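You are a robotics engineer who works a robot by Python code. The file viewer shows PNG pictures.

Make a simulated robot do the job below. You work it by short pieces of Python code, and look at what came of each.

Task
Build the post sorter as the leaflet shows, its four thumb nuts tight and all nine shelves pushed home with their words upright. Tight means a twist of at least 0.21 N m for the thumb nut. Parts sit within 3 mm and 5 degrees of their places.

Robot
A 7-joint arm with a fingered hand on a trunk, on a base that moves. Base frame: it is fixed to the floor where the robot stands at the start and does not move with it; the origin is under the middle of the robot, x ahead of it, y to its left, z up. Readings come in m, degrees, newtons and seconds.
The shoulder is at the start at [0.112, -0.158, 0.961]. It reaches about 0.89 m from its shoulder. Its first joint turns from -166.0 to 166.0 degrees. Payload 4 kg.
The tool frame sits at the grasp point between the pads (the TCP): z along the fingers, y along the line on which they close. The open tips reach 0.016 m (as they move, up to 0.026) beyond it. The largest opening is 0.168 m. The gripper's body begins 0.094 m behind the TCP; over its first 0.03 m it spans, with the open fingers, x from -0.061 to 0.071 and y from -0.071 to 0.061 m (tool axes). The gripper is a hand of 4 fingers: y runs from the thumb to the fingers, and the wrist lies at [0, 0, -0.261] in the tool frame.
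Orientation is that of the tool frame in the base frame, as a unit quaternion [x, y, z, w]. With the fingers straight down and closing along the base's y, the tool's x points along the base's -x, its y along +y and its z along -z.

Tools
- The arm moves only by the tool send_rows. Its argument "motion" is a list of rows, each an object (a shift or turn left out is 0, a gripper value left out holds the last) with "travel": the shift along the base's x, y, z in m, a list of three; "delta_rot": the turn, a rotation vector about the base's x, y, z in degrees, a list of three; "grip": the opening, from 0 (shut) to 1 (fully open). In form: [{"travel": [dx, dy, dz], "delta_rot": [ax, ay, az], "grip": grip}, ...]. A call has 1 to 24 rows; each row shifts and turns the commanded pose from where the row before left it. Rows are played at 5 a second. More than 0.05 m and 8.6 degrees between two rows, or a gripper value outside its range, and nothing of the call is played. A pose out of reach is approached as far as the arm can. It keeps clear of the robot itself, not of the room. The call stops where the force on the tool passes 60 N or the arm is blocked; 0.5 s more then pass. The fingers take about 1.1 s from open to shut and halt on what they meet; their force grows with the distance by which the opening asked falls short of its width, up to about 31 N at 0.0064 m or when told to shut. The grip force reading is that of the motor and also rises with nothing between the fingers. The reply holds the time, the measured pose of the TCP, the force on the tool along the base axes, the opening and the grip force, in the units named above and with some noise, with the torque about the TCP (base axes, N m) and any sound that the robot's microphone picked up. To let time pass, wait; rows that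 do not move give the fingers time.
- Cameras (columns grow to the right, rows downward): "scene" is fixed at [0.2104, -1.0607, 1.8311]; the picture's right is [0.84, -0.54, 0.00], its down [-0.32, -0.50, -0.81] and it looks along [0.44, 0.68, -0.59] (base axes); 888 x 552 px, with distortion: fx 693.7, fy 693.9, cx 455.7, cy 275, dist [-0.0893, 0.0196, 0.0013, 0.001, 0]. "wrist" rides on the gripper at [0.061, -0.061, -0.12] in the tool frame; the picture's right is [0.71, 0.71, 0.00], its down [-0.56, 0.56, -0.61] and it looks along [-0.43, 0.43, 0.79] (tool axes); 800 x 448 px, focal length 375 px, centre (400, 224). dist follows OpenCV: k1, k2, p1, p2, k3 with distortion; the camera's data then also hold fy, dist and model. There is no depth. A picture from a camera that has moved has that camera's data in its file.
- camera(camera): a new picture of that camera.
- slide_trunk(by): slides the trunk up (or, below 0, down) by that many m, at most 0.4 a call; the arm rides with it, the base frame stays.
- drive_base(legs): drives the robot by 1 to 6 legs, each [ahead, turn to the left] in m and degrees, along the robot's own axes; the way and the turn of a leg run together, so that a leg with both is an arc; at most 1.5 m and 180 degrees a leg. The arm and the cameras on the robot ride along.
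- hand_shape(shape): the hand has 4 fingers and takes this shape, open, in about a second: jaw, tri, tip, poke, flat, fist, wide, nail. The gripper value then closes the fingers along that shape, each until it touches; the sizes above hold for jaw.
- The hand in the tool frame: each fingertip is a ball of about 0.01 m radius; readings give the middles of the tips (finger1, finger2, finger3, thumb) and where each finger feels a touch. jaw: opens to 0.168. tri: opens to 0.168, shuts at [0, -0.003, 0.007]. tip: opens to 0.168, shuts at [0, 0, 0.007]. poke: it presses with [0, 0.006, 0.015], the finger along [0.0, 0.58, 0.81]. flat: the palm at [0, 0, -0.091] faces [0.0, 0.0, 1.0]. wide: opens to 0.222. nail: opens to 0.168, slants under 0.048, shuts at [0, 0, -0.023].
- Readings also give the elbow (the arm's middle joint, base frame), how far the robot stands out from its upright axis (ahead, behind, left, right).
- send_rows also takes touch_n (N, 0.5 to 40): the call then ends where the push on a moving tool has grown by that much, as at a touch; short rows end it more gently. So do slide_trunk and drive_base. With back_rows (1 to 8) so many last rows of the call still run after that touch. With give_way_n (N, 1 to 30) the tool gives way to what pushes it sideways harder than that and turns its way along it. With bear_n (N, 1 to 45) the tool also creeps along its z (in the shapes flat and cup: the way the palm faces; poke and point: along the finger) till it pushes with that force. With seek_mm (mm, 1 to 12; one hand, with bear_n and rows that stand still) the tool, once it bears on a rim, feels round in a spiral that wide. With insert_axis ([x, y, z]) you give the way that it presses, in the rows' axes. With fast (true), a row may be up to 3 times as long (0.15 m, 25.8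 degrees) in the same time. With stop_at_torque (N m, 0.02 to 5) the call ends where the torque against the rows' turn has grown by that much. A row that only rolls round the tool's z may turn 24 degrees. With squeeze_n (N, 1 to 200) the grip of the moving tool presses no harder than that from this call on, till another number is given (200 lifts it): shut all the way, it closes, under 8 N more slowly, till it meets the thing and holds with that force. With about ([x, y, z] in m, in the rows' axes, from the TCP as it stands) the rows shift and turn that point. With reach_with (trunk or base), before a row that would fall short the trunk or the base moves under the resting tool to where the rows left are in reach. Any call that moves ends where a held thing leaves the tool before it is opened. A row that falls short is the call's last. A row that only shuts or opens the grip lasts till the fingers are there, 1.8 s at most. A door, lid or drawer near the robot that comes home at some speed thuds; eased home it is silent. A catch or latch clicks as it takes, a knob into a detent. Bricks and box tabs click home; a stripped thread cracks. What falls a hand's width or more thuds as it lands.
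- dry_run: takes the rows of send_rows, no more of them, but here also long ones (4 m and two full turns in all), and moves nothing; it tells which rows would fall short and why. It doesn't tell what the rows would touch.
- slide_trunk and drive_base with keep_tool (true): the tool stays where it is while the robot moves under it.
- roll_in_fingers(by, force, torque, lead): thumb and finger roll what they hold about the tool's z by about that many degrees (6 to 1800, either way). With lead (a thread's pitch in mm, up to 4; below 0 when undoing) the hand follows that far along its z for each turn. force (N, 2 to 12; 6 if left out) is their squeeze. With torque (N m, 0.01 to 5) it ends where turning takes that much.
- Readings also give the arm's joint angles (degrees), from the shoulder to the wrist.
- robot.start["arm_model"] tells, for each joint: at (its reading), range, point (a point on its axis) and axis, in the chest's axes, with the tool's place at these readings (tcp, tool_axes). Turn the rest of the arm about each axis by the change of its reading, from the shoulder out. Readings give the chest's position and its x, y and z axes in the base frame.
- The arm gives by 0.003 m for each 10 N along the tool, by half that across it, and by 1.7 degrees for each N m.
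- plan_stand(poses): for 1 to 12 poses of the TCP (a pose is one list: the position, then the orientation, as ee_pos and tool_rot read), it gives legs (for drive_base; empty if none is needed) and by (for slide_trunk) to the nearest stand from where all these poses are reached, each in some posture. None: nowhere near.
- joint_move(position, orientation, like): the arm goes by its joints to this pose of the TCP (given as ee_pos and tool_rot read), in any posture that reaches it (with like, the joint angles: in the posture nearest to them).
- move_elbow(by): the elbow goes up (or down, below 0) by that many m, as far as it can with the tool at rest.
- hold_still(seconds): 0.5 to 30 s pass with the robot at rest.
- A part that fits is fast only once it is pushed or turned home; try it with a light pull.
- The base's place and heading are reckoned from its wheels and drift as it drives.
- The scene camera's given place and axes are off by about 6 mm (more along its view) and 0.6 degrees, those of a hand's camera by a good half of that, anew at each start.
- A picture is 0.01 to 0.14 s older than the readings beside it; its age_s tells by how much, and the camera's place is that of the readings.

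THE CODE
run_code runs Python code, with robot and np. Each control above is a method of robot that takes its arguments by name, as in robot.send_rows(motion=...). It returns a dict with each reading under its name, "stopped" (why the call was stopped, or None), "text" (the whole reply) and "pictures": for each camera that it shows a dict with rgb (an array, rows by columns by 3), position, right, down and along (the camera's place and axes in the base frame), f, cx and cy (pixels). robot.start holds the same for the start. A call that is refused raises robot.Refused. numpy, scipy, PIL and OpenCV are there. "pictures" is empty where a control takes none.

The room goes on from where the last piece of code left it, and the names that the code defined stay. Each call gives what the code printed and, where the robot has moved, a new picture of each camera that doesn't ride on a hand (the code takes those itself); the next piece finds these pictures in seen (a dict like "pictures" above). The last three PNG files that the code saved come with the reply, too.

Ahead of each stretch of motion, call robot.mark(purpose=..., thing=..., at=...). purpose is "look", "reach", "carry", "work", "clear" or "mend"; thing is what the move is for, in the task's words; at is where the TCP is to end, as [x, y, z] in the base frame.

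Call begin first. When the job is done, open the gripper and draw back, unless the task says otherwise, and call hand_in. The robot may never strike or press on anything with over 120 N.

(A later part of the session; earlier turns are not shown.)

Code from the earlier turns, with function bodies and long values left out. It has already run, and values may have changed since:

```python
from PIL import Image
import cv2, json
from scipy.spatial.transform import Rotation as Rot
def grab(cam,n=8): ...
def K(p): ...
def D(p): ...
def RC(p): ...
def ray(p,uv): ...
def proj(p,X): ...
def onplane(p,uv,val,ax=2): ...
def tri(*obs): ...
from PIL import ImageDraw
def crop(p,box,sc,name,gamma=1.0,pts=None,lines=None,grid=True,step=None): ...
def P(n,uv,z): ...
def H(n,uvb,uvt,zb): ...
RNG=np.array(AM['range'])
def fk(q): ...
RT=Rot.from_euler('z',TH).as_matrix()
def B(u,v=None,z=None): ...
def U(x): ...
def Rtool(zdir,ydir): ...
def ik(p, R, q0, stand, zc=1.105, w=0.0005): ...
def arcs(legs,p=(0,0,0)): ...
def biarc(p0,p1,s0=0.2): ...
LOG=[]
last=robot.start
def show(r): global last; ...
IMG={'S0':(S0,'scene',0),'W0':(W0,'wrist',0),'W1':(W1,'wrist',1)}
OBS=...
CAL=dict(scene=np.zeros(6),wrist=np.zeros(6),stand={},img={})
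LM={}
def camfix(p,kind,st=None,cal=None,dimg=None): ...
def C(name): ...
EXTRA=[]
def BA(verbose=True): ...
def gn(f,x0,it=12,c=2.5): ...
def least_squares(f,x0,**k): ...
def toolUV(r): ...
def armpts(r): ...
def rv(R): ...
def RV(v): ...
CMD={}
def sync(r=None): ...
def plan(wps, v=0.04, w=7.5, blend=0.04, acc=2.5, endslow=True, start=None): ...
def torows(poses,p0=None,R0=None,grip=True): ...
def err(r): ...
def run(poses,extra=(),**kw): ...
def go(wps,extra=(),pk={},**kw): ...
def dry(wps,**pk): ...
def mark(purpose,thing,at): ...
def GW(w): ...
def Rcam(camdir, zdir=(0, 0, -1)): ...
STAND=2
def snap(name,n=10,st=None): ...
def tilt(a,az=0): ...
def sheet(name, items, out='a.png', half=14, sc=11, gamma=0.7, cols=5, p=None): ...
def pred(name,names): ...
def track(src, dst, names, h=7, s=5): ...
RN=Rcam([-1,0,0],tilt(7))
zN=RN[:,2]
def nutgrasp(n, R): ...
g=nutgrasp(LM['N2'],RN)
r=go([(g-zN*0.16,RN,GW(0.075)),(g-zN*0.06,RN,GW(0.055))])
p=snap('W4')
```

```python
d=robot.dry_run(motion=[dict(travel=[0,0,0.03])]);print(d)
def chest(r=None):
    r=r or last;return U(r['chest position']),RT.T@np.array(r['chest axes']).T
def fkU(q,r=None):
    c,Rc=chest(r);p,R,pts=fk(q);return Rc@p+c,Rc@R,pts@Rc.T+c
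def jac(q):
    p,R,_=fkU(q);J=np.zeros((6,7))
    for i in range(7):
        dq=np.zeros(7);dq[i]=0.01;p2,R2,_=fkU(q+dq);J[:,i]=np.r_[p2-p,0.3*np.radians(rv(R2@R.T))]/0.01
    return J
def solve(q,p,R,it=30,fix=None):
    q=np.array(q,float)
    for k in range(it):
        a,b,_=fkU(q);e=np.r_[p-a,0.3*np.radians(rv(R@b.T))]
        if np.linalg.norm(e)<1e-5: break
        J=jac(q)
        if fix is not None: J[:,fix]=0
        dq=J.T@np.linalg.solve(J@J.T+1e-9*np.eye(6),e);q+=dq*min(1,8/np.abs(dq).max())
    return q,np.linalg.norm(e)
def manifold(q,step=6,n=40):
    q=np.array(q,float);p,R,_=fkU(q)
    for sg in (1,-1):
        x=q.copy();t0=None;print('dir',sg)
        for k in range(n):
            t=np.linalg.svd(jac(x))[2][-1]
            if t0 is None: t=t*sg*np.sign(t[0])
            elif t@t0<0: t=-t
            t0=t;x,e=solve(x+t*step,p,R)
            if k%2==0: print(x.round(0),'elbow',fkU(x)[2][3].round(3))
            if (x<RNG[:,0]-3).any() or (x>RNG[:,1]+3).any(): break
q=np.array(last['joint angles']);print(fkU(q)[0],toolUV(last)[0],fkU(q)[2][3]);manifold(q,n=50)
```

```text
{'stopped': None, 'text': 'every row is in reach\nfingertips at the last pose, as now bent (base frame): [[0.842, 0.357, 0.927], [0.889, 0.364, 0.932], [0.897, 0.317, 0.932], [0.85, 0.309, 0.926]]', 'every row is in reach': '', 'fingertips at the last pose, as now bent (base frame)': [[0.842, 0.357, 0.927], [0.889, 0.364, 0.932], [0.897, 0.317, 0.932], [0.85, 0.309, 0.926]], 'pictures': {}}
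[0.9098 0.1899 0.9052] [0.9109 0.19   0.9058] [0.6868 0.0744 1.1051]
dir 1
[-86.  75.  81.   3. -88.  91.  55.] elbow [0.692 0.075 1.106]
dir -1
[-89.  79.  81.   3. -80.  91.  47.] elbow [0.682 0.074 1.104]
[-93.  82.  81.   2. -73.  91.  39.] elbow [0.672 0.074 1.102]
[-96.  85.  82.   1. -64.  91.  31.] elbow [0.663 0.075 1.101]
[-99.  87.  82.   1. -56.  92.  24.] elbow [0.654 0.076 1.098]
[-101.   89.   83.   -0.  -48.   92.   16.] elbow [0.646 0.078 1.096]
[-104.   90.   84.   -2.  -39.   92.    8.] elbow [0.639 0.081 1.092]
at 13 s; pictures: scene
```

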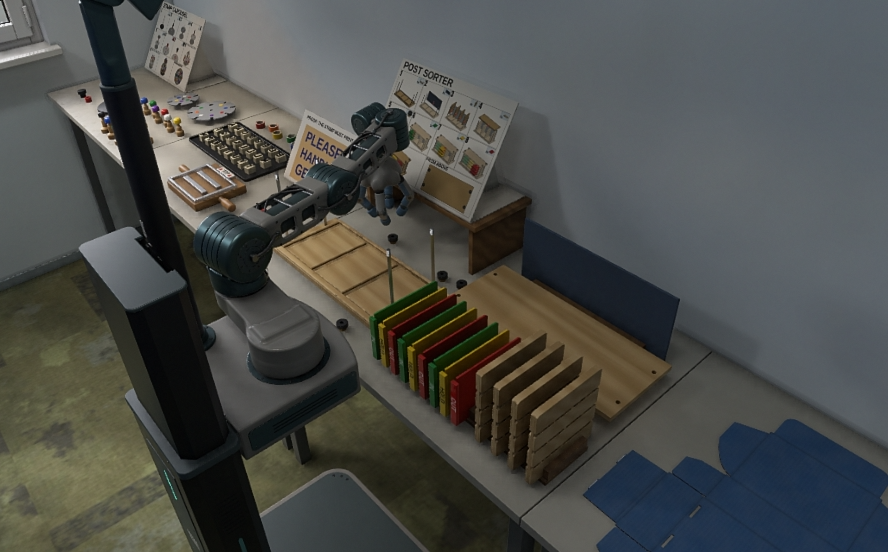

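```python
q=np.array(last['joint angles'])
for tp in (g-zN*0.06,g-zN*0.08+[-0.02,0,0],g-zN*0.10+[-0.04,0,0]):
  for j1 in (-70,-55,-40):
    qt,e=solve([j1,(-j1-33)*1.3,60,50,0,65,-30],tp,RN,fix=[0])
    P_=np.array([fkU(q+(qt-q)*t)[0] for t in np.linspace(0,1,11)])
    Z_=np.array([fkU(q+(qt-q)*t)[1][:,2] for t in np.linspace(0,1,11)])
    palm=P_-0.11*Z_
    print(tp,qt.round(0),round(e,4),'\n   tcp min',P_.min(0),'max',P_.max(0),'palm umax',palm[:,0].max().round(3),'tilt',np.degrees(np.arccos(-Z_[:,2])).max().round(0))
```

```text
[0.9158 0.1888 0.8884] [-70.  46.  38.  88.   4.  48. -24.] 0.0 
   tcp min [0.9056 0.1888 0.8884] max [0.9221 0.2792 0.9161] palm umax 0.921 tilt 13.0
[0.9158 0.1888 0.8884] [-55.  27.  33.  97.   5.  45. -20.] 0.0 
   tcp min [0.9075 0.1888 0.8884] max [0.9216 0.2939 0.9191] palm umax 0.924 tilt 14.0
[0.9158 0.1888 0.8884] [-40.   6.  30. 100.   5.  43. -14.] 0.0 
   tcp min [0.9093 0.1888 0.8884] max [0.9207 0.3077 0.9204] palm umax 0.927 tilt 14.0
[0.8933 0.1888 0.9083] [-70.  45.  32.  94.   4.  48. -23.] 0.0 
   tcp min [0.8933 0.1888 0.9052] max [0.9098 0.282  0.9277] palm umax 0.912 tilt 13.0
[0.8933 0.1888 0.9083] [-55.  25.  27. 102.   5.  45. -18.] 0.0 
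   tcp min [0.8933 0.1888 0.9052] max [0.9098 0.2968 0.9311] palm umax 0.915 tilt 14.0
[0.8933 0.1888 0.9083] [-40.   4.  25. 105.   6.  44. -13.] 0.0 
   tcp min [0.8933 0.1888 0.9052] max [0.9098 0.311  0.9324] palm umax 0.918 tilt 14.0
[0.8709 0.1888 0.9281] [-70.  44.  26.  99.   5.  49. -22.] 0.0 
   tcp min [0.8709 0.1888 0.9052] max [0.9098 0.2844 0.9416] palm umax 0.905 tilt 13.0
[0.8709 0.1888 0.9281] [-55.  23.  21. 106.   5.  47. -17.] 0.0 
   tcp min [0.8709 0.1888 0.9052] max [0.9098 0.2993 0.9453] palm umax 0.908 tilt 13.0
[0.8709 0.1888 0.9281] [-40.   2.  19. 109.   6.  46. -11.] 0.0 
   tcp min [0.8709 0.1888 0.9052] max [0.9098 0.314  0.9466] palm umax 0.911 tilt 13.0
at 13 s; pictures: none, as the robot has not moved
```

```python
def quat(R): return Rot.from_matrix(RT@R).as_quat().tolist()
tp=g-zN*0.075+[-0.015,0,0]
qt,e=solve([-70,45,32,94,4,48,-23],tp,RN,fix=[0])
mark('mend','thumb nut behind the base',tp)
r=robot.joint_move(position=B(tp).tolist(),orientation=quat(RN),like=qt.tolist());show(r);CMD['p']=tp;CMD['R']=RN;err(r)
p=snap('W5')
sheet('W4',dict(N2=(408,128),N3=(22,110.5),leg=(160,185.5)),'b.png',half=20,sc=10)
crop(p,(0,0,800,448),2,'a.png',0.7,pts=proj(C('W5'),LM['N2']))
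```

```text
t 16.3 stop None uvz [0.8987 0.1893 0.9034] F [-0.2 -0.8  0.7] T [-0.02  0.01 -0.02] w 0.0552 gf 0.0 q [-68.1, 42.7, 32.6, 93.5, 4.7, 47.6, -22.9] chest z 1.1015
   meas-cmd mm [-0.3  0.5  0.1] deg [-0.2   0.13  0.25]
at 16 s; pictures: scene, b.png, a.png
```

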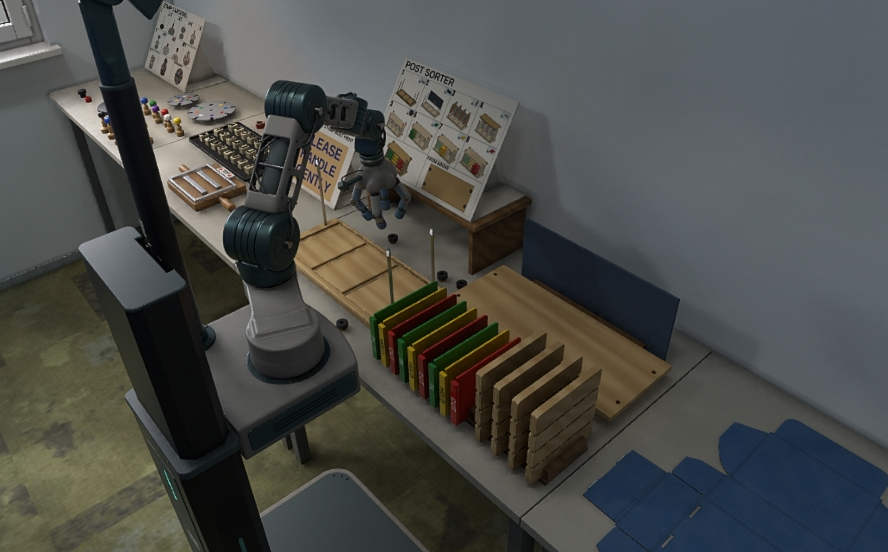

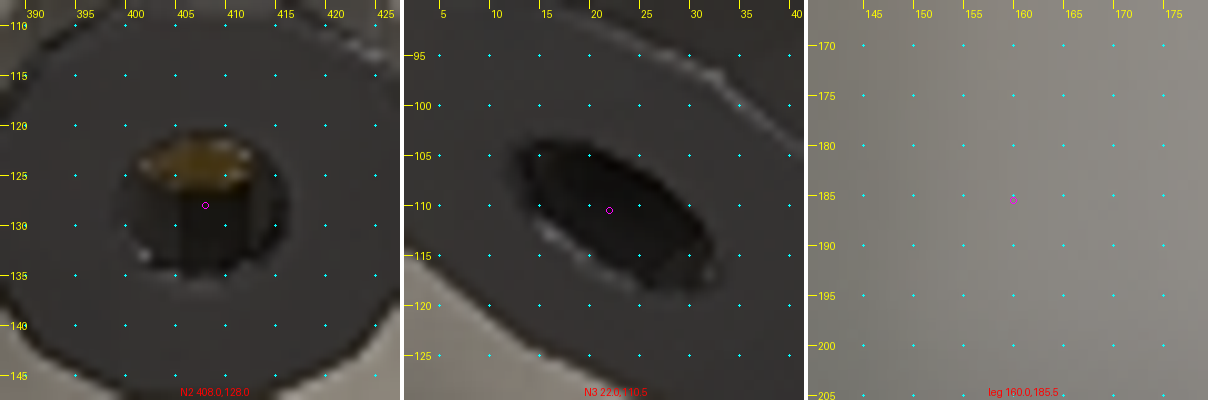

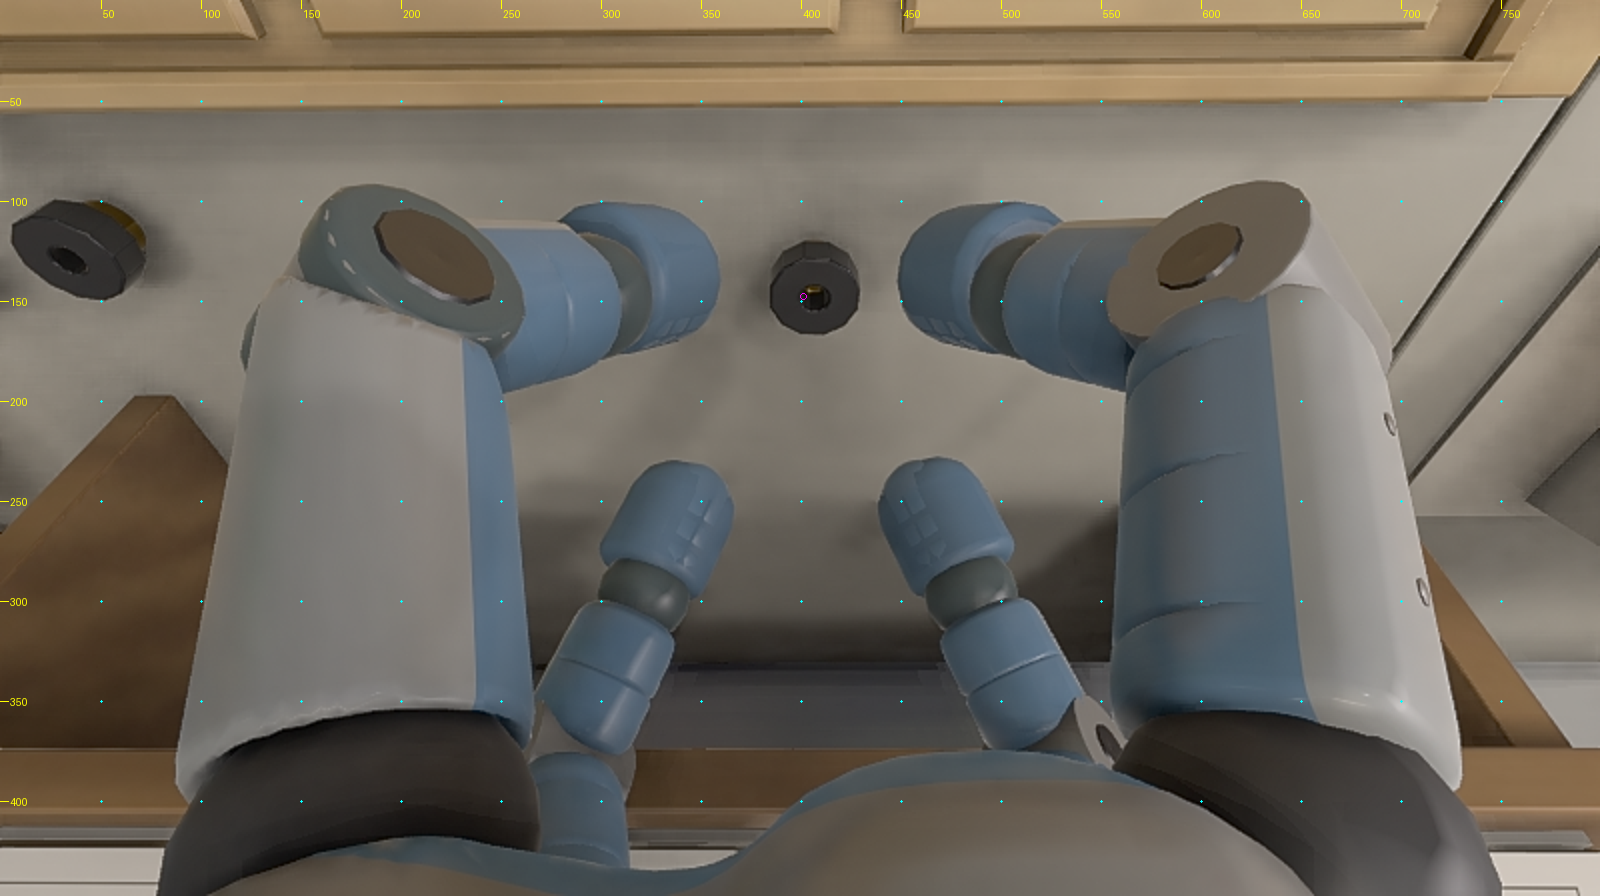

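```python
sheet('W5',dict(N2=(406.6,148),N3=(34,129.5),leg=(67,197.5)),'b.png',half=20,sc=10)
OBS['W4']=dict(N2=(407.8,128.0),N3=(22.2,110.8))
OBS['W5']=dict(N2=(406.6,148),N3=(34,129.5),leg=(67,197.5))
BA(False)
for n in('N2','N3','N4','leg','stF','rBR','hBL','tBL'):print(n,LM[n])
print(CAL['img'])
crop(seen['scene'],(325,120,435,260),10,'a.png',0.7)
```

```text
S0 rms 0.21 {}
W0 rms 0.16 {}
W1 rms 0.12 {}
W3 rms 0.22 {}
W2 rms 0.15 {}
W4 rms 0.09 {}
W5 rms 0.11 {}
scene [-0.005  -0.0029 -0.0055 -0.0055 -0.0126  0.0009] 
wrist [-0.0017  0.0005 -0.0003 -0.0045 -0.0004  0.0027] sd [0.0022 0.0025 0.0031 0.0017 0.0022 0.0031] 
stand {0: array([-0.012 ,  0.0036,  0.0039]), 1: array([ 0.0006, -0.0014, -0.0018])}
N2 [0.9244 0.1912 0.8229]
N3 [ 0.9122 -0.0249  0.8229]
N4 [ 0.9227 -0.0843  0.8228]
leg [ 0.9804 -0.0601  0.8048]
stF [ 0.9755 -0.0723  0.953 ]
rBR [ 0.8285 -0.0914  1.0224]
hBL [ 0.9813 -0.1409  0.8501]
tBL [ 1.0244 -0.1253  0.8501]
{'W0': array([-0.,  0.,  0.,  0., -0.,  0.]), 'W1': array([ 0.    , -0.    , -0.0003, -0.0008, -0.0004, -0.    ]), 'W2': array([ 0.0001,  0.    ,  0.0003,  0.0007, -0.    , -0.0003]), 'W3': array([-0.0002,  0.0005, -0.    ,  0.0004,  0.0003,  0.0008]), 'W4': array([ 0.0013,  0.0002, -0.    ,  0.0002, -0.0004,  0.0002]), 'W5': array([-0.0011, -0.0008, -0.    , -0.0004,  0.0003, -0.0007])}
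at 16 s; pictures: b.png, a.png
```

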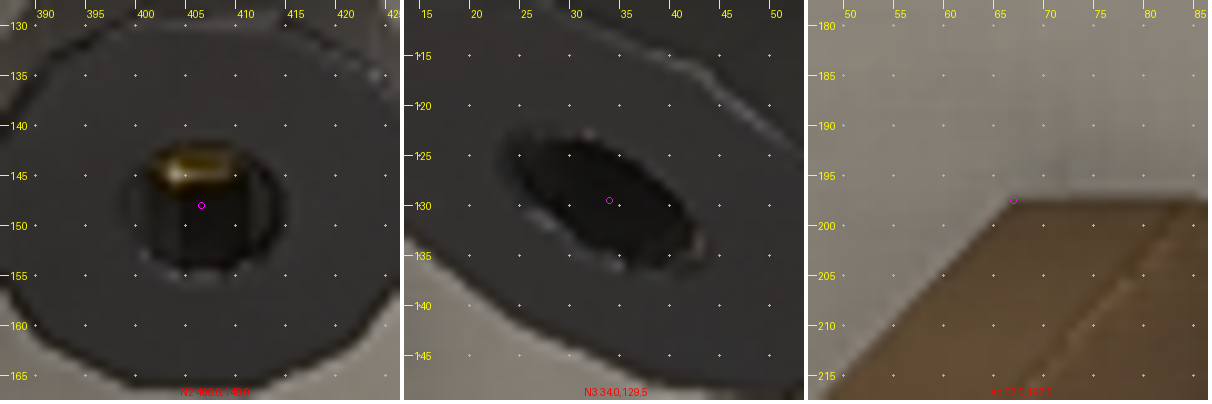

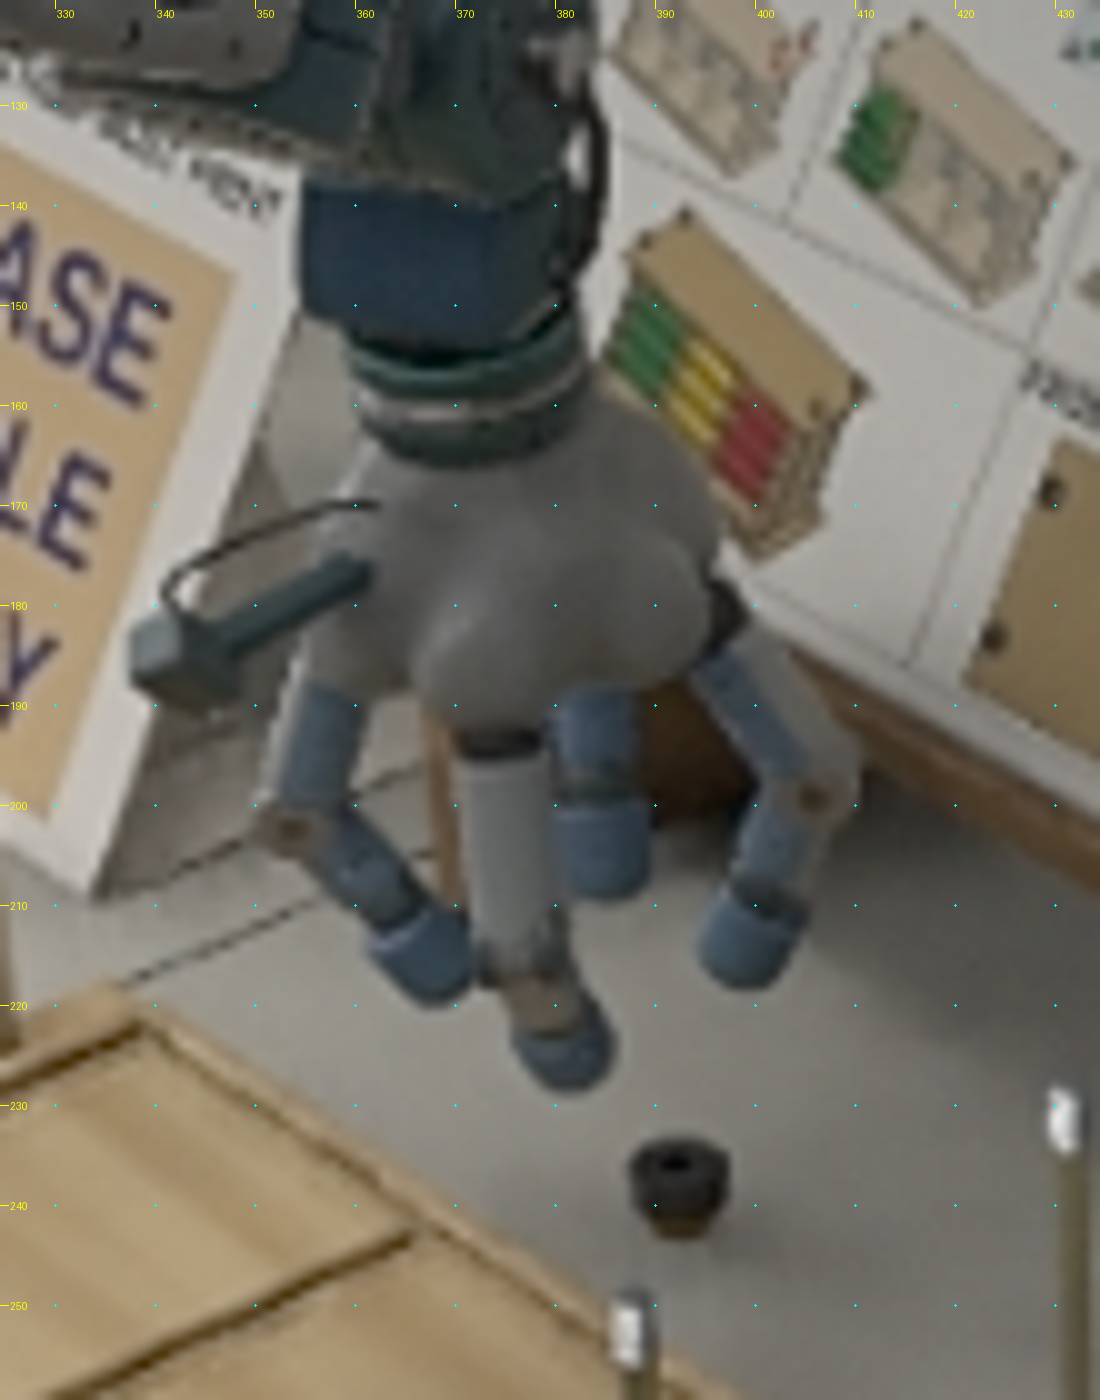

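```python
def nutgrasp(n,R): return np.array(n)+[0,0,-0.0045]-R[:,2]*0.007
def drywp(wps,**pk):
    rows=torows(plan(wps,**pk))
    if len(rows)>24:
        k=int(np.ceil(len(rows)/24));ps=plan(wps,**pk);ps=ps[k-1::k][:23]+[ps[-1]];rows=torows(ps)
    print(robot.dry_run(motion=rows)['text'].split('\nfingertips')[0])
g=nutgrasp(LM['N2'],RN)
mark('reach','thumb nut behind the base',g)
drywp([(g-zN*0.03,RN),(g,RN)])
r=go([(g-zN*0.03,RN,GW(0.05)),(g,RN,GW(0.045))],pk=dict(v=0.02))
r=run([],extra=[dict(grip=0.0)],squeeze_n=10)
print(r['text'])
p=snap('W6');crop(p,(200,60,600,340),3,'a.png',0.7)
```

```text
every row is in reach
t 18.3 stop None uvz [0.921  0.1912 0.8241] F [ 0.1 -0.  -0.6] T [-0.02  0.02  0.01] w 0.0458 gf 0.0 q [-64.6, 39.6, 45.2, 89.8, 4.0, 38.9, -22.3] chest z 1.1015
   meas-cmd mm [-2.5 -0.  -1.3] deg [-0.2   0.13  0.25]
   >> ["joints allow a turn about the tool's z of: [200.0, -160.0]"]
t 20.0 stop None uvz [0.9209 0.1914 0.8238] F [ 0.5 -0.2  0.1] T [-0.   -0.01  0.  ] w 0.0244 gf 9.5 q [-64.6, 39.6, 45.2, 89.7, 4.0, 38.9, -22.2] chest z 1.1015
   meas-cmd mm [-2.6  0.2 -1.6] deg [-0.2   0.13  0.25]
   >> ['mean force: [-0.02, -0.1, 0.13]', 'touch: [[0.0142, 0.0012, 0.0067], [-0.0009, 0.0161, 0.0056], [-0.0143, 0.0021, 0.0067], [0.001, -0.0124, 0.0059]]', "joints allow a turn about the tool's z of: [200.0, -160.0]"]
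clock: 20.0
ee_pos: [0.8767, 0.3408, 0.8238]
tool_rot: [0.302, 0.951, 0.026, 0.054]
contact_force: [0.5, -0.1, 0.1]
mean force: [-0.02, -0.1, 0.13]
torque: [0.0, -0.01, 0.0]
gripper_width: 0.0244
grip_force: 9.5
shape: jaw
fingertips: [[0.0216, 0.0005, 0.0058], [0.0006, 0.023, 0.006], [-0.0203, 0.0, 0.0068], [0.0004, -0.0189, 0.0054]]
touch: [[0.0142, 0.0012, 0.0067], [-0.0009, 0.0161, 0.0056], [-0.0143, 0.0021, 0.0067], [0.001, -0.0124, 0.0059]]
joint angles: [-64.6, 39.6, 45.2, 89.7, 4.0, 38.9, -22.2]
elbow: [0.6535, 0.2106, 1.2588]
joints allow a turn about the tool's z of: [200.0, -160.0]
trunk travel left (down, up): [-0.586, 0.004]
robot x, y, heading: [0.3784, -0.0804, 10.1]
stands out: [0.618, 0.263, 0.39, 0.267]
chest position: [0.3821, -0.0828, 1.1015]
chest axes: [[0.9844, 0.1758, 0.0], [-0.1758, 0.9844, -0.0002], [0.0, 0.0002, 1.0]]
at 20 s; pictures: scene, a.png
```

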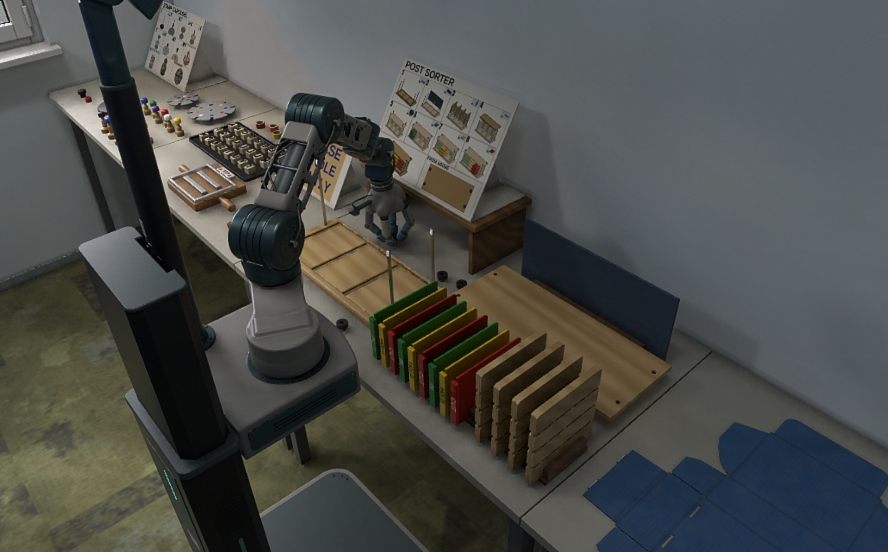

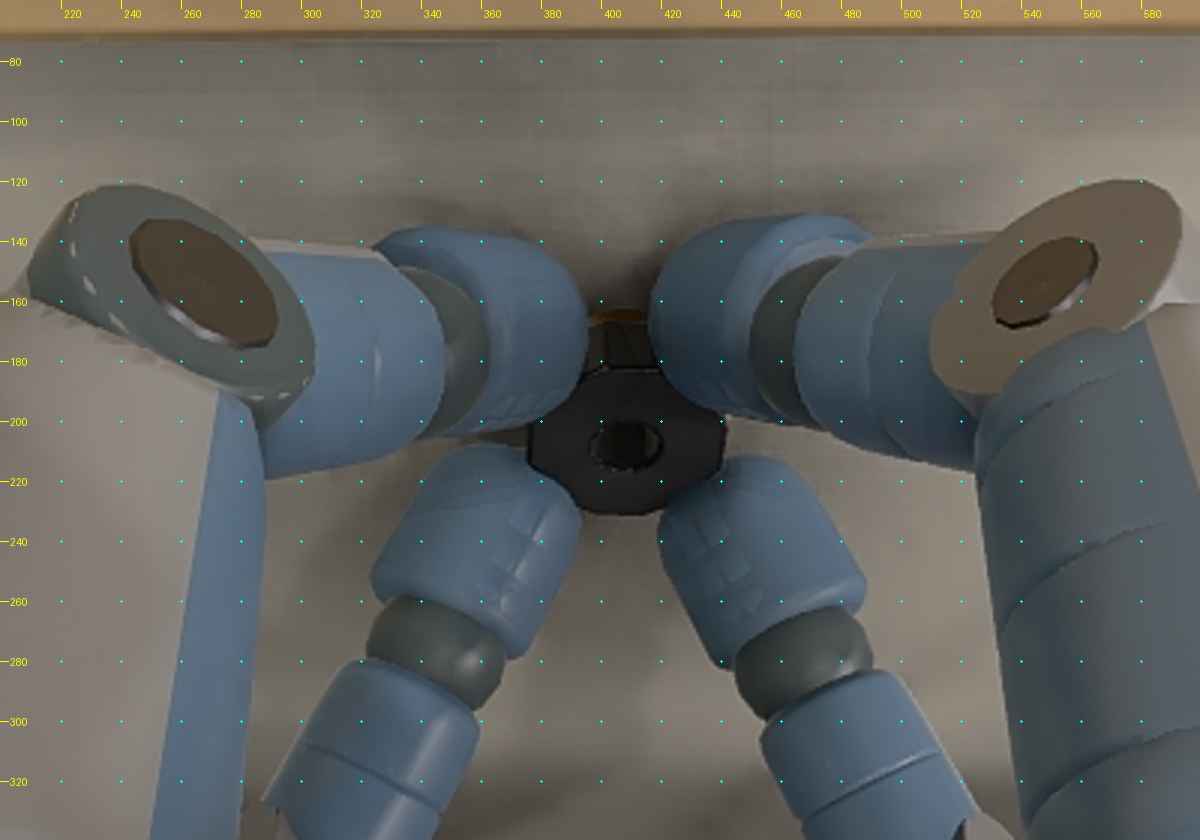

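```python
CMD['g']=0.0
g0=CMD['p'].copy()
NP={'N2':np.array([0.596,0.30,0.8229]),'N3':np.array([0.596,0.235,0.8229]),'N4':np.array([0.596,0.17,0.8229])}
t=nutgrasp(NP['N2'],RN)
wps=[(g0-zN*0.05,RN),([0.85,0.20,0.885],RN),([0.65,0.25,0.885],RN),(t+[0,0,0.035],RN),(t+[0,0,0.006],RN)]
drywp(wps)
mark('carry','thumb nut, to the front where it stays in reach',t)
r=go(wps)
r=go([(t+[0,0,-0.003],RN)],pk=dict(v=0.003),touch_n=2)
print(r['text'])
```

```text
every row is in reach
t 23.2 stop None uvz [0.5955 0.3009 0.8301] F [-0.1 -0.9 -0.6] T [0.03 0.04 0.  ] w 0.0244 gf 10.1 q [-101.9, 42.9, 28.5, 120.4, 6.8, 27.7, 11.1] chest z 1.1018
   meas-cmd mm [ 0.4  0.9 -1.2] deg [-0.2   0.13  0.25]
   >> ['touch: [[0.0147, 0.0008, 0.0074], [-0.0012, 0.0166, 0.0057], [-0.015, -0.0001, 0.0053], [0.0009, -0.0121, 0.0055]]', "joints allow a turn about the tool's z of: [160.0, -200.0]"]
t 24.9 stop stopped in row 6: the force on the tool changed by as much as was asked; the commanded pose now lies on the row's line, as far along as the tool got uvz [0.5951 0.3004 0.8245] F [ 0.3 -0.5  1. ] T [-0.01  0.06  0.04] w 0.0245 gf 10.2 q [-101.7, 42.8, 29.3, 120.8, 6.7, 26.4, 11.1] chest z 1.1018
   meas-cmd mm [-0.   0.4  2.2] deg [-0.25  0.03  0.25]
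   >> ['touch: [[0.0139, 0.0001, 0.0075], [-0.0009, 0.0162, 0.0062], [-0.0142, 0.001, 0.0058], [0.001, -0.0119, 0.0061]]', "joints allow a turn about the tool's z of: [160.0, -200.0]", "stopped in row 6: the force on the tool changed by as much as was asked; the commanded pose now lies on the row's line, as far along as the tool got"]
clock: 24.9
ee_pos: [0.5374, 0.3945, 0.8245]
tool_rot: [0.302, 0.951, 0.026, 0.055]
contact_force: [0.4, -0.4, 1.0]
torque: [-0.02, 0.06, 0.04]
gripper_width: 0.0245
grip_force: 10.2
shape: jaw
fingertips: [[0.0197, -0.0002, 0.0062], [0.0006, 0.023, 0.006], [-0.0214, 0.0001, 0.0065], [-0.0002, -0.0192, 0.0062]]
touch: [[0.0139, 0.0001, 0.0075], [-0.0009, 0.0162, 0.0062], [-0.0142, 0.001, 0.0058], [0.001, -0.0119, 0.0061]]
joint angles: [-101.7, 42.8, 29.3, 120.8, 6.7, 26.4, 11.1]
elbow: [0.4364, 0.233, 1.3126]
joints allow a turn about the tool's z of: [160.0, -200.0]
trunk travel left (down, up): [-0.586, 0.004]
robot x, y, heading: [0.3784, -0.0804, 10.1]
stands out: [0.292, 0.263, 0.503, 0.267]
chest position: [0.3807, -0.0819, 1.1018]
chest axes: [[0.9844, 0.1758, 0.0], [-0.1758, 0.9844, -0.0002], [-0.0001, 0.0002, 1.0]]
stopped in row 6: the force on the tool changed by as much as was asked; the commanded pose now lies on the row's line, as far along as the tool got
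at 25 s; pictures: scene
```

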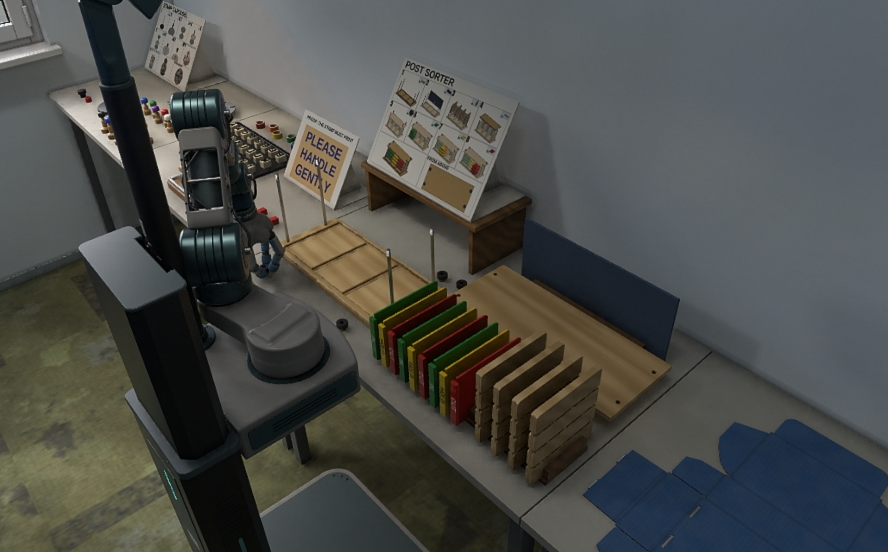

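```python
for r in LOG:
    p,R=toolUV(r);c=U(r['chest position']);b=U(list(r['robot x, y, heading'][:2])+[0])
    pf,Rf,_=fkU(np.array(r['joint angles']),r)
    print(r['clock'],'chest',c,'base',b[:2],'ee-fk',((p-pf)*1000).round(1),'ee-(fk-chest)',(p-pf+c),rv(R@Rf.T).round(2))
a_=np.arccos(0.7894);MC=np.c_[[.5**.5,.5**.5,0],[-np.cos(a_)*.5**.5,np.cos(a_)*.5**.5,-np.sin(a_)],[-np.sin(a_)*.5**.5,np.sin(a_)*.5**.5,np.cos(a_)]]
for k in ('W2','W3','W4','W5','W6'):
    p=IMG[k][0];Rt=RT.T@RC(p)@MC.T;pt,R=p['tool'];print(k,rv(Rt@R.T).round(2),(U(p['position'])-pt)@Rt,rv(Rt@p['cmd'][1].T).round(2))
```

```text
1.4 chest [-0.0001  0.      1.1014] base [-0.0009  0.0012] ee-fk [-1.5 -0.4 -0.3] ee-(fk-chest) [-0.0016 -0.0004  1.1011] [ 0.01 -0.01 -0.1 ]
5.0 chest [ 0.4015 -0.1444  1.102 ] base [ 0.4018 -0.145 ] ee-fk [ 1.2 -1.  -1.4] ee-(fk-chest) [ 0.4027 -0.1455  1.1006] [ 0.02 -0.02  0.06]
6.3 chest [ 0.3628 -0.1457  1.1008] base [ 0.3598 -0.1417] ee-fk [0.6 0.3 0.3] ee-(fk-chest) [ 0.3634 -0.1454  1.1011] [ 0.01 -0.02  0.12]
10.6 chest [ 0.3625 -0.1446  1.0996] base [ 0.3599 -0.1418] ee-fk [1.  0.3 0.5] ee-(fk-chest) [ 0.3635 -0.1443  1.1001] [ 0.09  0.01 -0.03]
13.3 chest [ 0.3627 -0.1445  1.0991] base [ 0.3599 -0.1418] ee-fk [1.2 0.  0.6] ee-(fk-chest) [ 0.3639 -0.1445  1.0997] [-0.11  0.03  0.06]
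16.3 chest [ 0.3632 -0.1447  1.1015] base [ 0.3598 -0.1417] ee-fk [ 0.1 -1.2 -1.1] ee-(fk-chest) [ 0.3633 -0.1459  1.1004] [-0.02  0.08 -0.02]
18.3 chest [ 0.3632 -0.1447  1.1015] base [ 0.3599 -0.1418] ee-fk [-0.7  0.3 -0.7] ee-(fk-chest) [ 0.3625 -0.1444  1.1008] [ 0.04 -0.09  0.01]
20.0 chest [ 0.3632 -0.1447  1.1015] base [ 0.3599 -0.1418] ee-fk [-1.5  0.2 -1.5] ee-(fk-chest) [ 0.3617 -0.1445  1.1   ] [-0.01 -0.    0.11]
23.2 chest [ 0.3622 -0.1435  1.1018] base [ 0.3599 -0.1418] ee-fk [ 1.4 -1.6  0.3] ee-(fk-chest) [ 0.3635 -0.1451  1.1021] [ 0.11 -0.06  0.08]
24.9 chest [ 0.362  -0.1436  1.1018] base [ 0.3599 -0.1418] ee-fk [ 0.9 -0.8  0.5] ee-(fk-chest) [ 0.3629 -0.1444  1.1023] [-0.03 -0.11 -0.01]
W2 [-0.05  0.02 -0.02] [ 0.0623 -0.062  -0.1202] [-0.05  0.02 -0.02]
W3 [-0.1  -0.11 -0.  ] [ 0.0601 -0.0636 -0.1211] [-0.02 -0.02 -0.2 ]
W4 [ 0.06  0.05 -0.11] [ 0.0608 -0.0633 -0.1216] [-0.01  0.9  -0.17]
W5 [ 0.03 -0.09  0.01] [ 0.0618 -0.0607 -0.1222] [-0.17  0.04  0.26]
W6 [ 0.   -0.02 -0.05] [ 0.0593 -0.0606 -0.1225] [-0.2   0.11  0.2 ]
at 25 s; pictures: none, as the robot has not moved
```

```python
CH={}  # per stand: list of readings
def chest_mean(st=None):
    rs=CH[STAND if st is None else st];cs=[];Rs=[]
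    for r in rs:
        Rc=RT.T@np.array(r['chest axes']).T;p,R,_=fk(np.array(r['joint angles']))
        dz=np.array([0,0,r['trunk travel left (down, up)'][1]])
        cs.append(U(r['ee_pos'])-Rc@p+dz);Rs.append(Rc)
    return np.mean(cs,0),Rot.from_matrix(np.array(Rs)).mean().as_matrix()
def est(r=None,cam=None,st=None):
    r=r or last;c,Rc=chest_mean(st);c=c-[0,0,r['trunk travel left (down, up)'][1]]
    p,R,_=fk(np.array(r['joint angles']));pf,Rf=Rc@p+c,Rc@R;pe,Re=toolUV(r)
    if cam is None: return 0.6*pf+0.4*pe,Rot.from_matrix([Rf,Re]).mean().as_matrix()
    Rk=RT.T@RC(cam)@MC.T;Rm=Rot.from_matrix([Rf,Re,Rk]).mean([1,0.7,1.5]).as_matrix()
    return 0.55*pf+0.3*pe+0.15*(U(cam['position'])-Rm@CO),Rm
CO=np.array([0.0612,-0.0612,-0.1205])
CH[2]=[r for r in LOG if r['clock']>6]
_show=show
def show(r):
    _show(r);CH.setdefault(STAND,[]).append(LOG[-1])
def setpose(p,r,st):
    if 'raw' not in p: p['raw']={k:p[k] for k in('position','right','down','along')}
    pt,R=est(r,p['raw'],st);Rc=RT@R@MC
    p.update(position=B(pt+R@CO),right=Rc[:,0],down=Rc[:,1],along=Rc[:,2],tool=(pt,R),r=r)
for k,t in dict(W2=6.3,W3=10.6,W4=13.3,W5=16.3,W6=20.0).items():
    setpose(IMG[k][0],[r for r in LOG if r['clock']==t][0],2);print(k,((IMG[k][0]['tool'][0]-IMG[k][0]['cmd'][0])*1000).round(1))
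def snap(name,n=8):
    robot.camera(camera='wrist')
    p=grab('wrist',n);IMG[name]=(p,'wrist',STAND);setpose(p,LOG[-1],STAND);p['cmd']=(CMD['p'].copy(),CMD['R'].copy());return p
def sync(r=None):
    CMD['p'],CMD['R']=est(r)
def err(r):
    p,R=est(r);print('   est',p,'est-cmd mm',((p-CMD['p'])*1000).round(1),'deg',rv(R@CMD['R'].T).round(2))
sync()
# nut held in W6: its middle is known from the touches
def toolpt(name,uv,X,sig):
    return lambda lm,cal:(proj(camfix(IMG[name][0],'wrist',None,cal),IMG[name][0]['tool'][0]+IMG[name][0]['tool'][1]@np.array(X))-uv)/sig
def toolsym(name,u,v):
    # pixel lies in the hand's plane of symmetry, near z=0
    def f(lm,cal):
        c=camfix(IMG[name][0],'wrist',None,cal);pt,R=IMG[name][0]['tool'];d=R.T@ray(c,(u,v));o=R.T@(c['position']-pt)
        X=o+d*(0.003-o[2])/d[2];return (X[0]+X[1])/2**.5/0.0005
    return f
EXTRA[:]=[toolsym('W5',403.7,140),toolsym('W5',402.5,252)]
BA(False)
for n in('N2','N3','N4','leg'):print(n,LM[n])
c=C('W6');pt,R=IMG['W6'][0]['tool'];X=onplane(c,(408.3,207.8),LM['N2'][2]);print('nut in tool',R.T@(X-pt))
g=nutgrasp(LM['N3'],RN)
mark('clear','thumb nut',CMD['p']+[0,0,0.04])
r=run([],extra=[dict(grip=GW(0.045))])
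wps=[(CMD['p']+[0,0,0.045],RN),([0.65,0.22,0.89],RN),([0.80,0.04,0.90],RN),(g-zN*0.05,RN)]
drywp(wps)
mark('reach','thumb nut behind the base',g)
r=go(wps)
p=snap('W7');crop(p,(0,0,800,448),2,'a.png',0.7,pts=proj(C('W7'),[LM['N3'],LM['N4']]))
```

```text
W2 [-0.4  0.  -0.1]
W3 [ 1.3 -0.3  3.6]
W4 [-5.5  0.8 18.1]
W5 [-0.4  1.2  0.6]
W6 [-1.6 -0.1 -0.8]
S0 rms 0.22 {}
W0 rms 0.16 {}
W1 rms 0.12 {}
W3 rms 0.21 {}
W2 rms 0.15 {}
W4 rms 0.13 {}
W5 rms 0.12 {}
scene [-0.0052 -0.0037 -0.0057 -0.0057 -0.0128  0.0004] 
wrist [-0.0012  0.0005 -0.0003 -0.0044 -0.0005  0.0016] sd [0.0005 0.0025 0.003  0.0016 0.002  0.0028] 
stand {0: array([-0.0116,  0.0042,  0.0036]), 1: array([ 0.0015, -0.0004, -0.0022])}
N2 [0.9247 0.1927 0.8224]
N3 [ 0.9128 -0.0234  0.8225]
N4 [ 0.9233 -0.0829  0.8223]
leg [ 0.9811 -0.0587  0.8043]
nut in tool [-0.      0.003   0.0024]
t 26.0 stop None uvz [0.5951 0.3004 0.8243] F [ 0.2 -0.   0.3] T [-0.02  0.01 -0.03] w 0.0453 gf 0.0 q [-101.7, 42.8, 29.3, 120.8, 6.7, 26.4, 11.1] chest z 1.1018
   est [0.5952 0.3002 0.8236] est-cmd mm [-0.  0.  0.] deg [0.03 0.05 0.  ]
   >> ['mean force: [0.02, -0.22, 0.49]', "joints allow a turn about the tool's z of: [160.0, -200.0]"]
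every row is in reach
t 29.5 stop None uvz [ 0.906  -0.025   0.8752] F [-0.5 -0.2  0. ] T [-0.01  0.01  0.01] w 0.0456 gf 0.0 q [-53.4, 56.7, 23.8, 115.5, -0.6, 33.6, -47.1] chest z 1.1021
   est [ 0.9056 -0.0248  0.8745] est-cmd mm [-0.3 -1.4 -0. ] deg [ 0.14 -0.12 -0.25]
   >> ["joints allow a turn about the tool's z of: [220.0, -130.0]"]
at 30 s; pictures: scene, a.png
```

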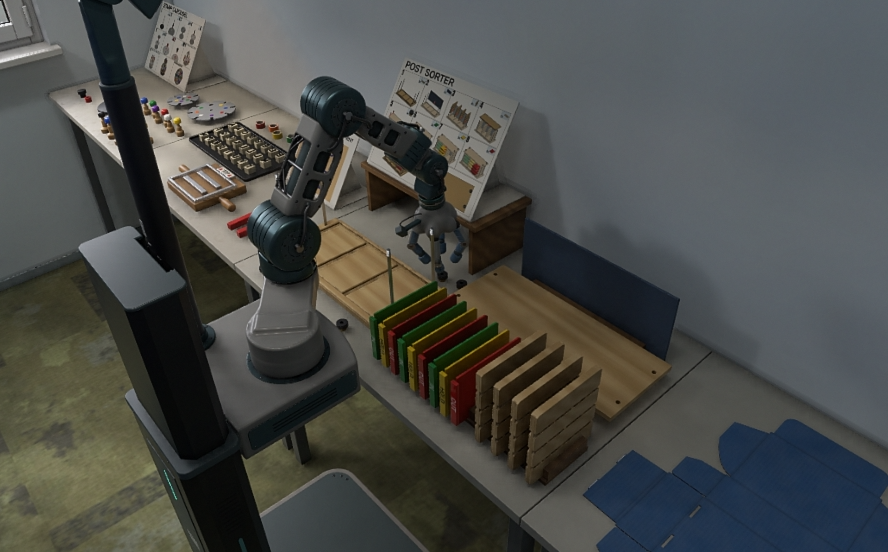

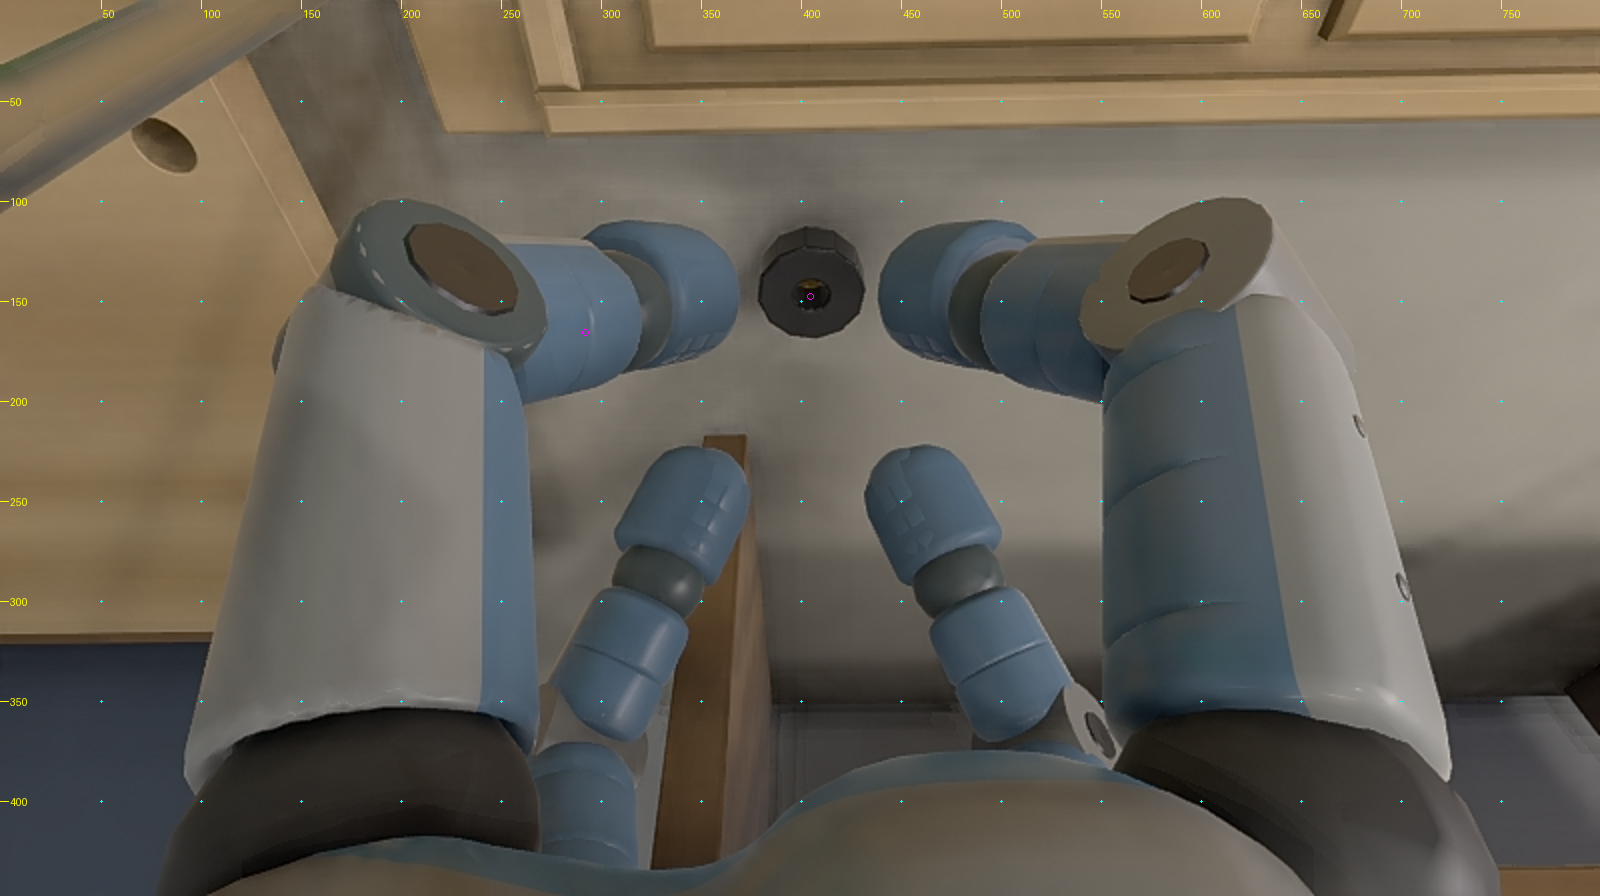

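```python
OBS['W7']=dict(N3=(405.5,146),hFL=(81.5,72),leg=(351.5,217))
sheet('W7',OBS['W7'],'b.png',half=22,sc=9)
def movenut(n,Rg,path,Rp=None):
    Rp=Rg if Rp is None else Rp
    g=nutgrasp(LM[n],Rg)
    r=go([(g,Rg)],pk=dict(v=0.02))
    r=run([],extra=[dict(grip=0.0)],squeeze_n=10)
    if not 0.02<r['gripper_width']<0.03: return r
    h=est()[0][2]
    t=nutgrasp(NP[n],Rp)
    wps=[(g-Rg[:,2]*0.05,Rg)]+path+[(t+[0,0,0.035],Rp),(t+[0,0,0.005],Rp)]
    drywp(wps)
    mark('carry','thumb nut, to the front where it stays in reach',t)
    r=go(wps)
    if r['stopped']: return r
    r=go([(t+[0,0,-0.003],Rp)],pk=dict(v=0.003),touch_n=2)
    mark('clear','thumb nut',CMD['p']+[0,0,0.04])
    r=run([],extra=[dict(grip=GW(0.045))])
    return r
r=movenut('N3',RN,[([0.82,0.03,0.885],RN),([0.66,0.19,0.885],RN)])
p=snap('W8');crop(p,(0,0,800,448),2,'a.png',0.7)
```

```text
t 30.9 stop None uvz [ 0.912  -0.0244  0.8264] F [ 0.1 -0.2 -0.9] T [-0.01  0.01  0.03] w 0.0456 gf 0.0 q [-52.4, 55.1, 32.1, 114.7, -0.4, 26.1, -46.6] chest z 1.1021
   est [ 0.9118 -0.0239  0.8258] est-cmd mm [-0.2 -0.4  0.9] deg [ 0.11 -0.11 -0.28]
   >> ["joints allow a turn about the tool's z of: [220.0, -130.0]"]
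t 32.2 stop None uvz [ 0.9118 -0.0242  0.8264] F [-0.5  0.2 -0.9] T [ 0.    0.01 -0.03] w 0.0239 gf 10.1 q [-52.4, 55.1, 32.1, 114.7, -0.5, 26.0, -46.6] chest z 1.1021
   est [ 0.912  -0.0236  0.8259] est-cmd mm [ 0.  -0.1  1. ] deg [ 0.12 -0.22 -0.26]
   >> ['mean force: [0.04, -0.09, 0.37]', 'touch: [[0.0139, -0.0004, 0.0072], [0.0005, 0.013, 0.0074], [-0.0129, -0.0007, 0.007], [0.0009, -0.0141, 0.0066]]', "joints allow a turn about the tool's z of: [220.0, -130.0]"]
every row is in reach
t 35.6 stop None uvz [0.5942 0.2342 0.831 ] F [ 0.8 -0.2  0.2] T [-0.   -0.02  0.01] w 0.0234 gf 9.7 q [-101.9, 50.2, 20.5, 134.7, 5.7, 20.2, 5.5] chest z 1.1028
   est [0.5944 0.2344 0.8309] est-cmd mm [-0.7 -0.6  0.6] deg [ 0.28  0.1  -0.39]
   >> ['touch: [[0.0144, 0.0002, 0.0071], [0.0004, 0.0132, 0.0084], [-0.0123, -0.0016, 0.0072], [-0.0003, -0.0143, 0.0072]]', "joints allow a turn about the tool's z of: [170.0, -200.0]"]
t 37.1 stop stopped in row 5: the force on the tool changed by as much as was asked; the commanded pose now lies on the row's line, as far along as the tool got uvz [0.5929 0.2353 0.8263] F [0.  0.9 1.6] T [0. 0. 0.] w 0.0234 gf 9.9 q [-101.9, 50.0, 21.7, 134.6, 5.7, 19.0, 5.9] chest z 1.1028
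   est [0.5937 0.2355 0.8263] est-cmd mm [-1.5  0.5  4. ] deg [ 0.41 -0.05 -0.41]
   >> ['touch: [[0.0141, -0.0005, 0.0073], [0.0, 0.0119, 0.0079], [-0.0133, -0.0004, 0.0057], [0.0, -0.0143, 0.0075]]', "joints allow a turn about the tool's z of: [170.0, -200.0]", "stopped in row 5: the force on the tool changed by as much as was asked; the commanded pose now lies on the row's line, as far along as the tool got"]
t 38.1 stop None uvz [0.5935 0.2361 0.8264] F [-0.2 -0.1 -0.4] T [ 0.01 -0.01  0.  ] w 0.0454 gf 0.0 q [-101.8, 50.0, 21.7, 134.7, 5.6, 18.9, 5.7] chest z 1.1028
   est [0.5939 0.2356 0.8262] est-cmd mm [ 0.2  0.2 -0.1] deg [0.01 0.03 0.07]
   >> ['mean force: [-0.12, 0.06, 0.69]', "joints allow a turn about the tool's z of: [170.0, -200.0]"]
at 38 s; pictures: scene, b.png, a.png
```

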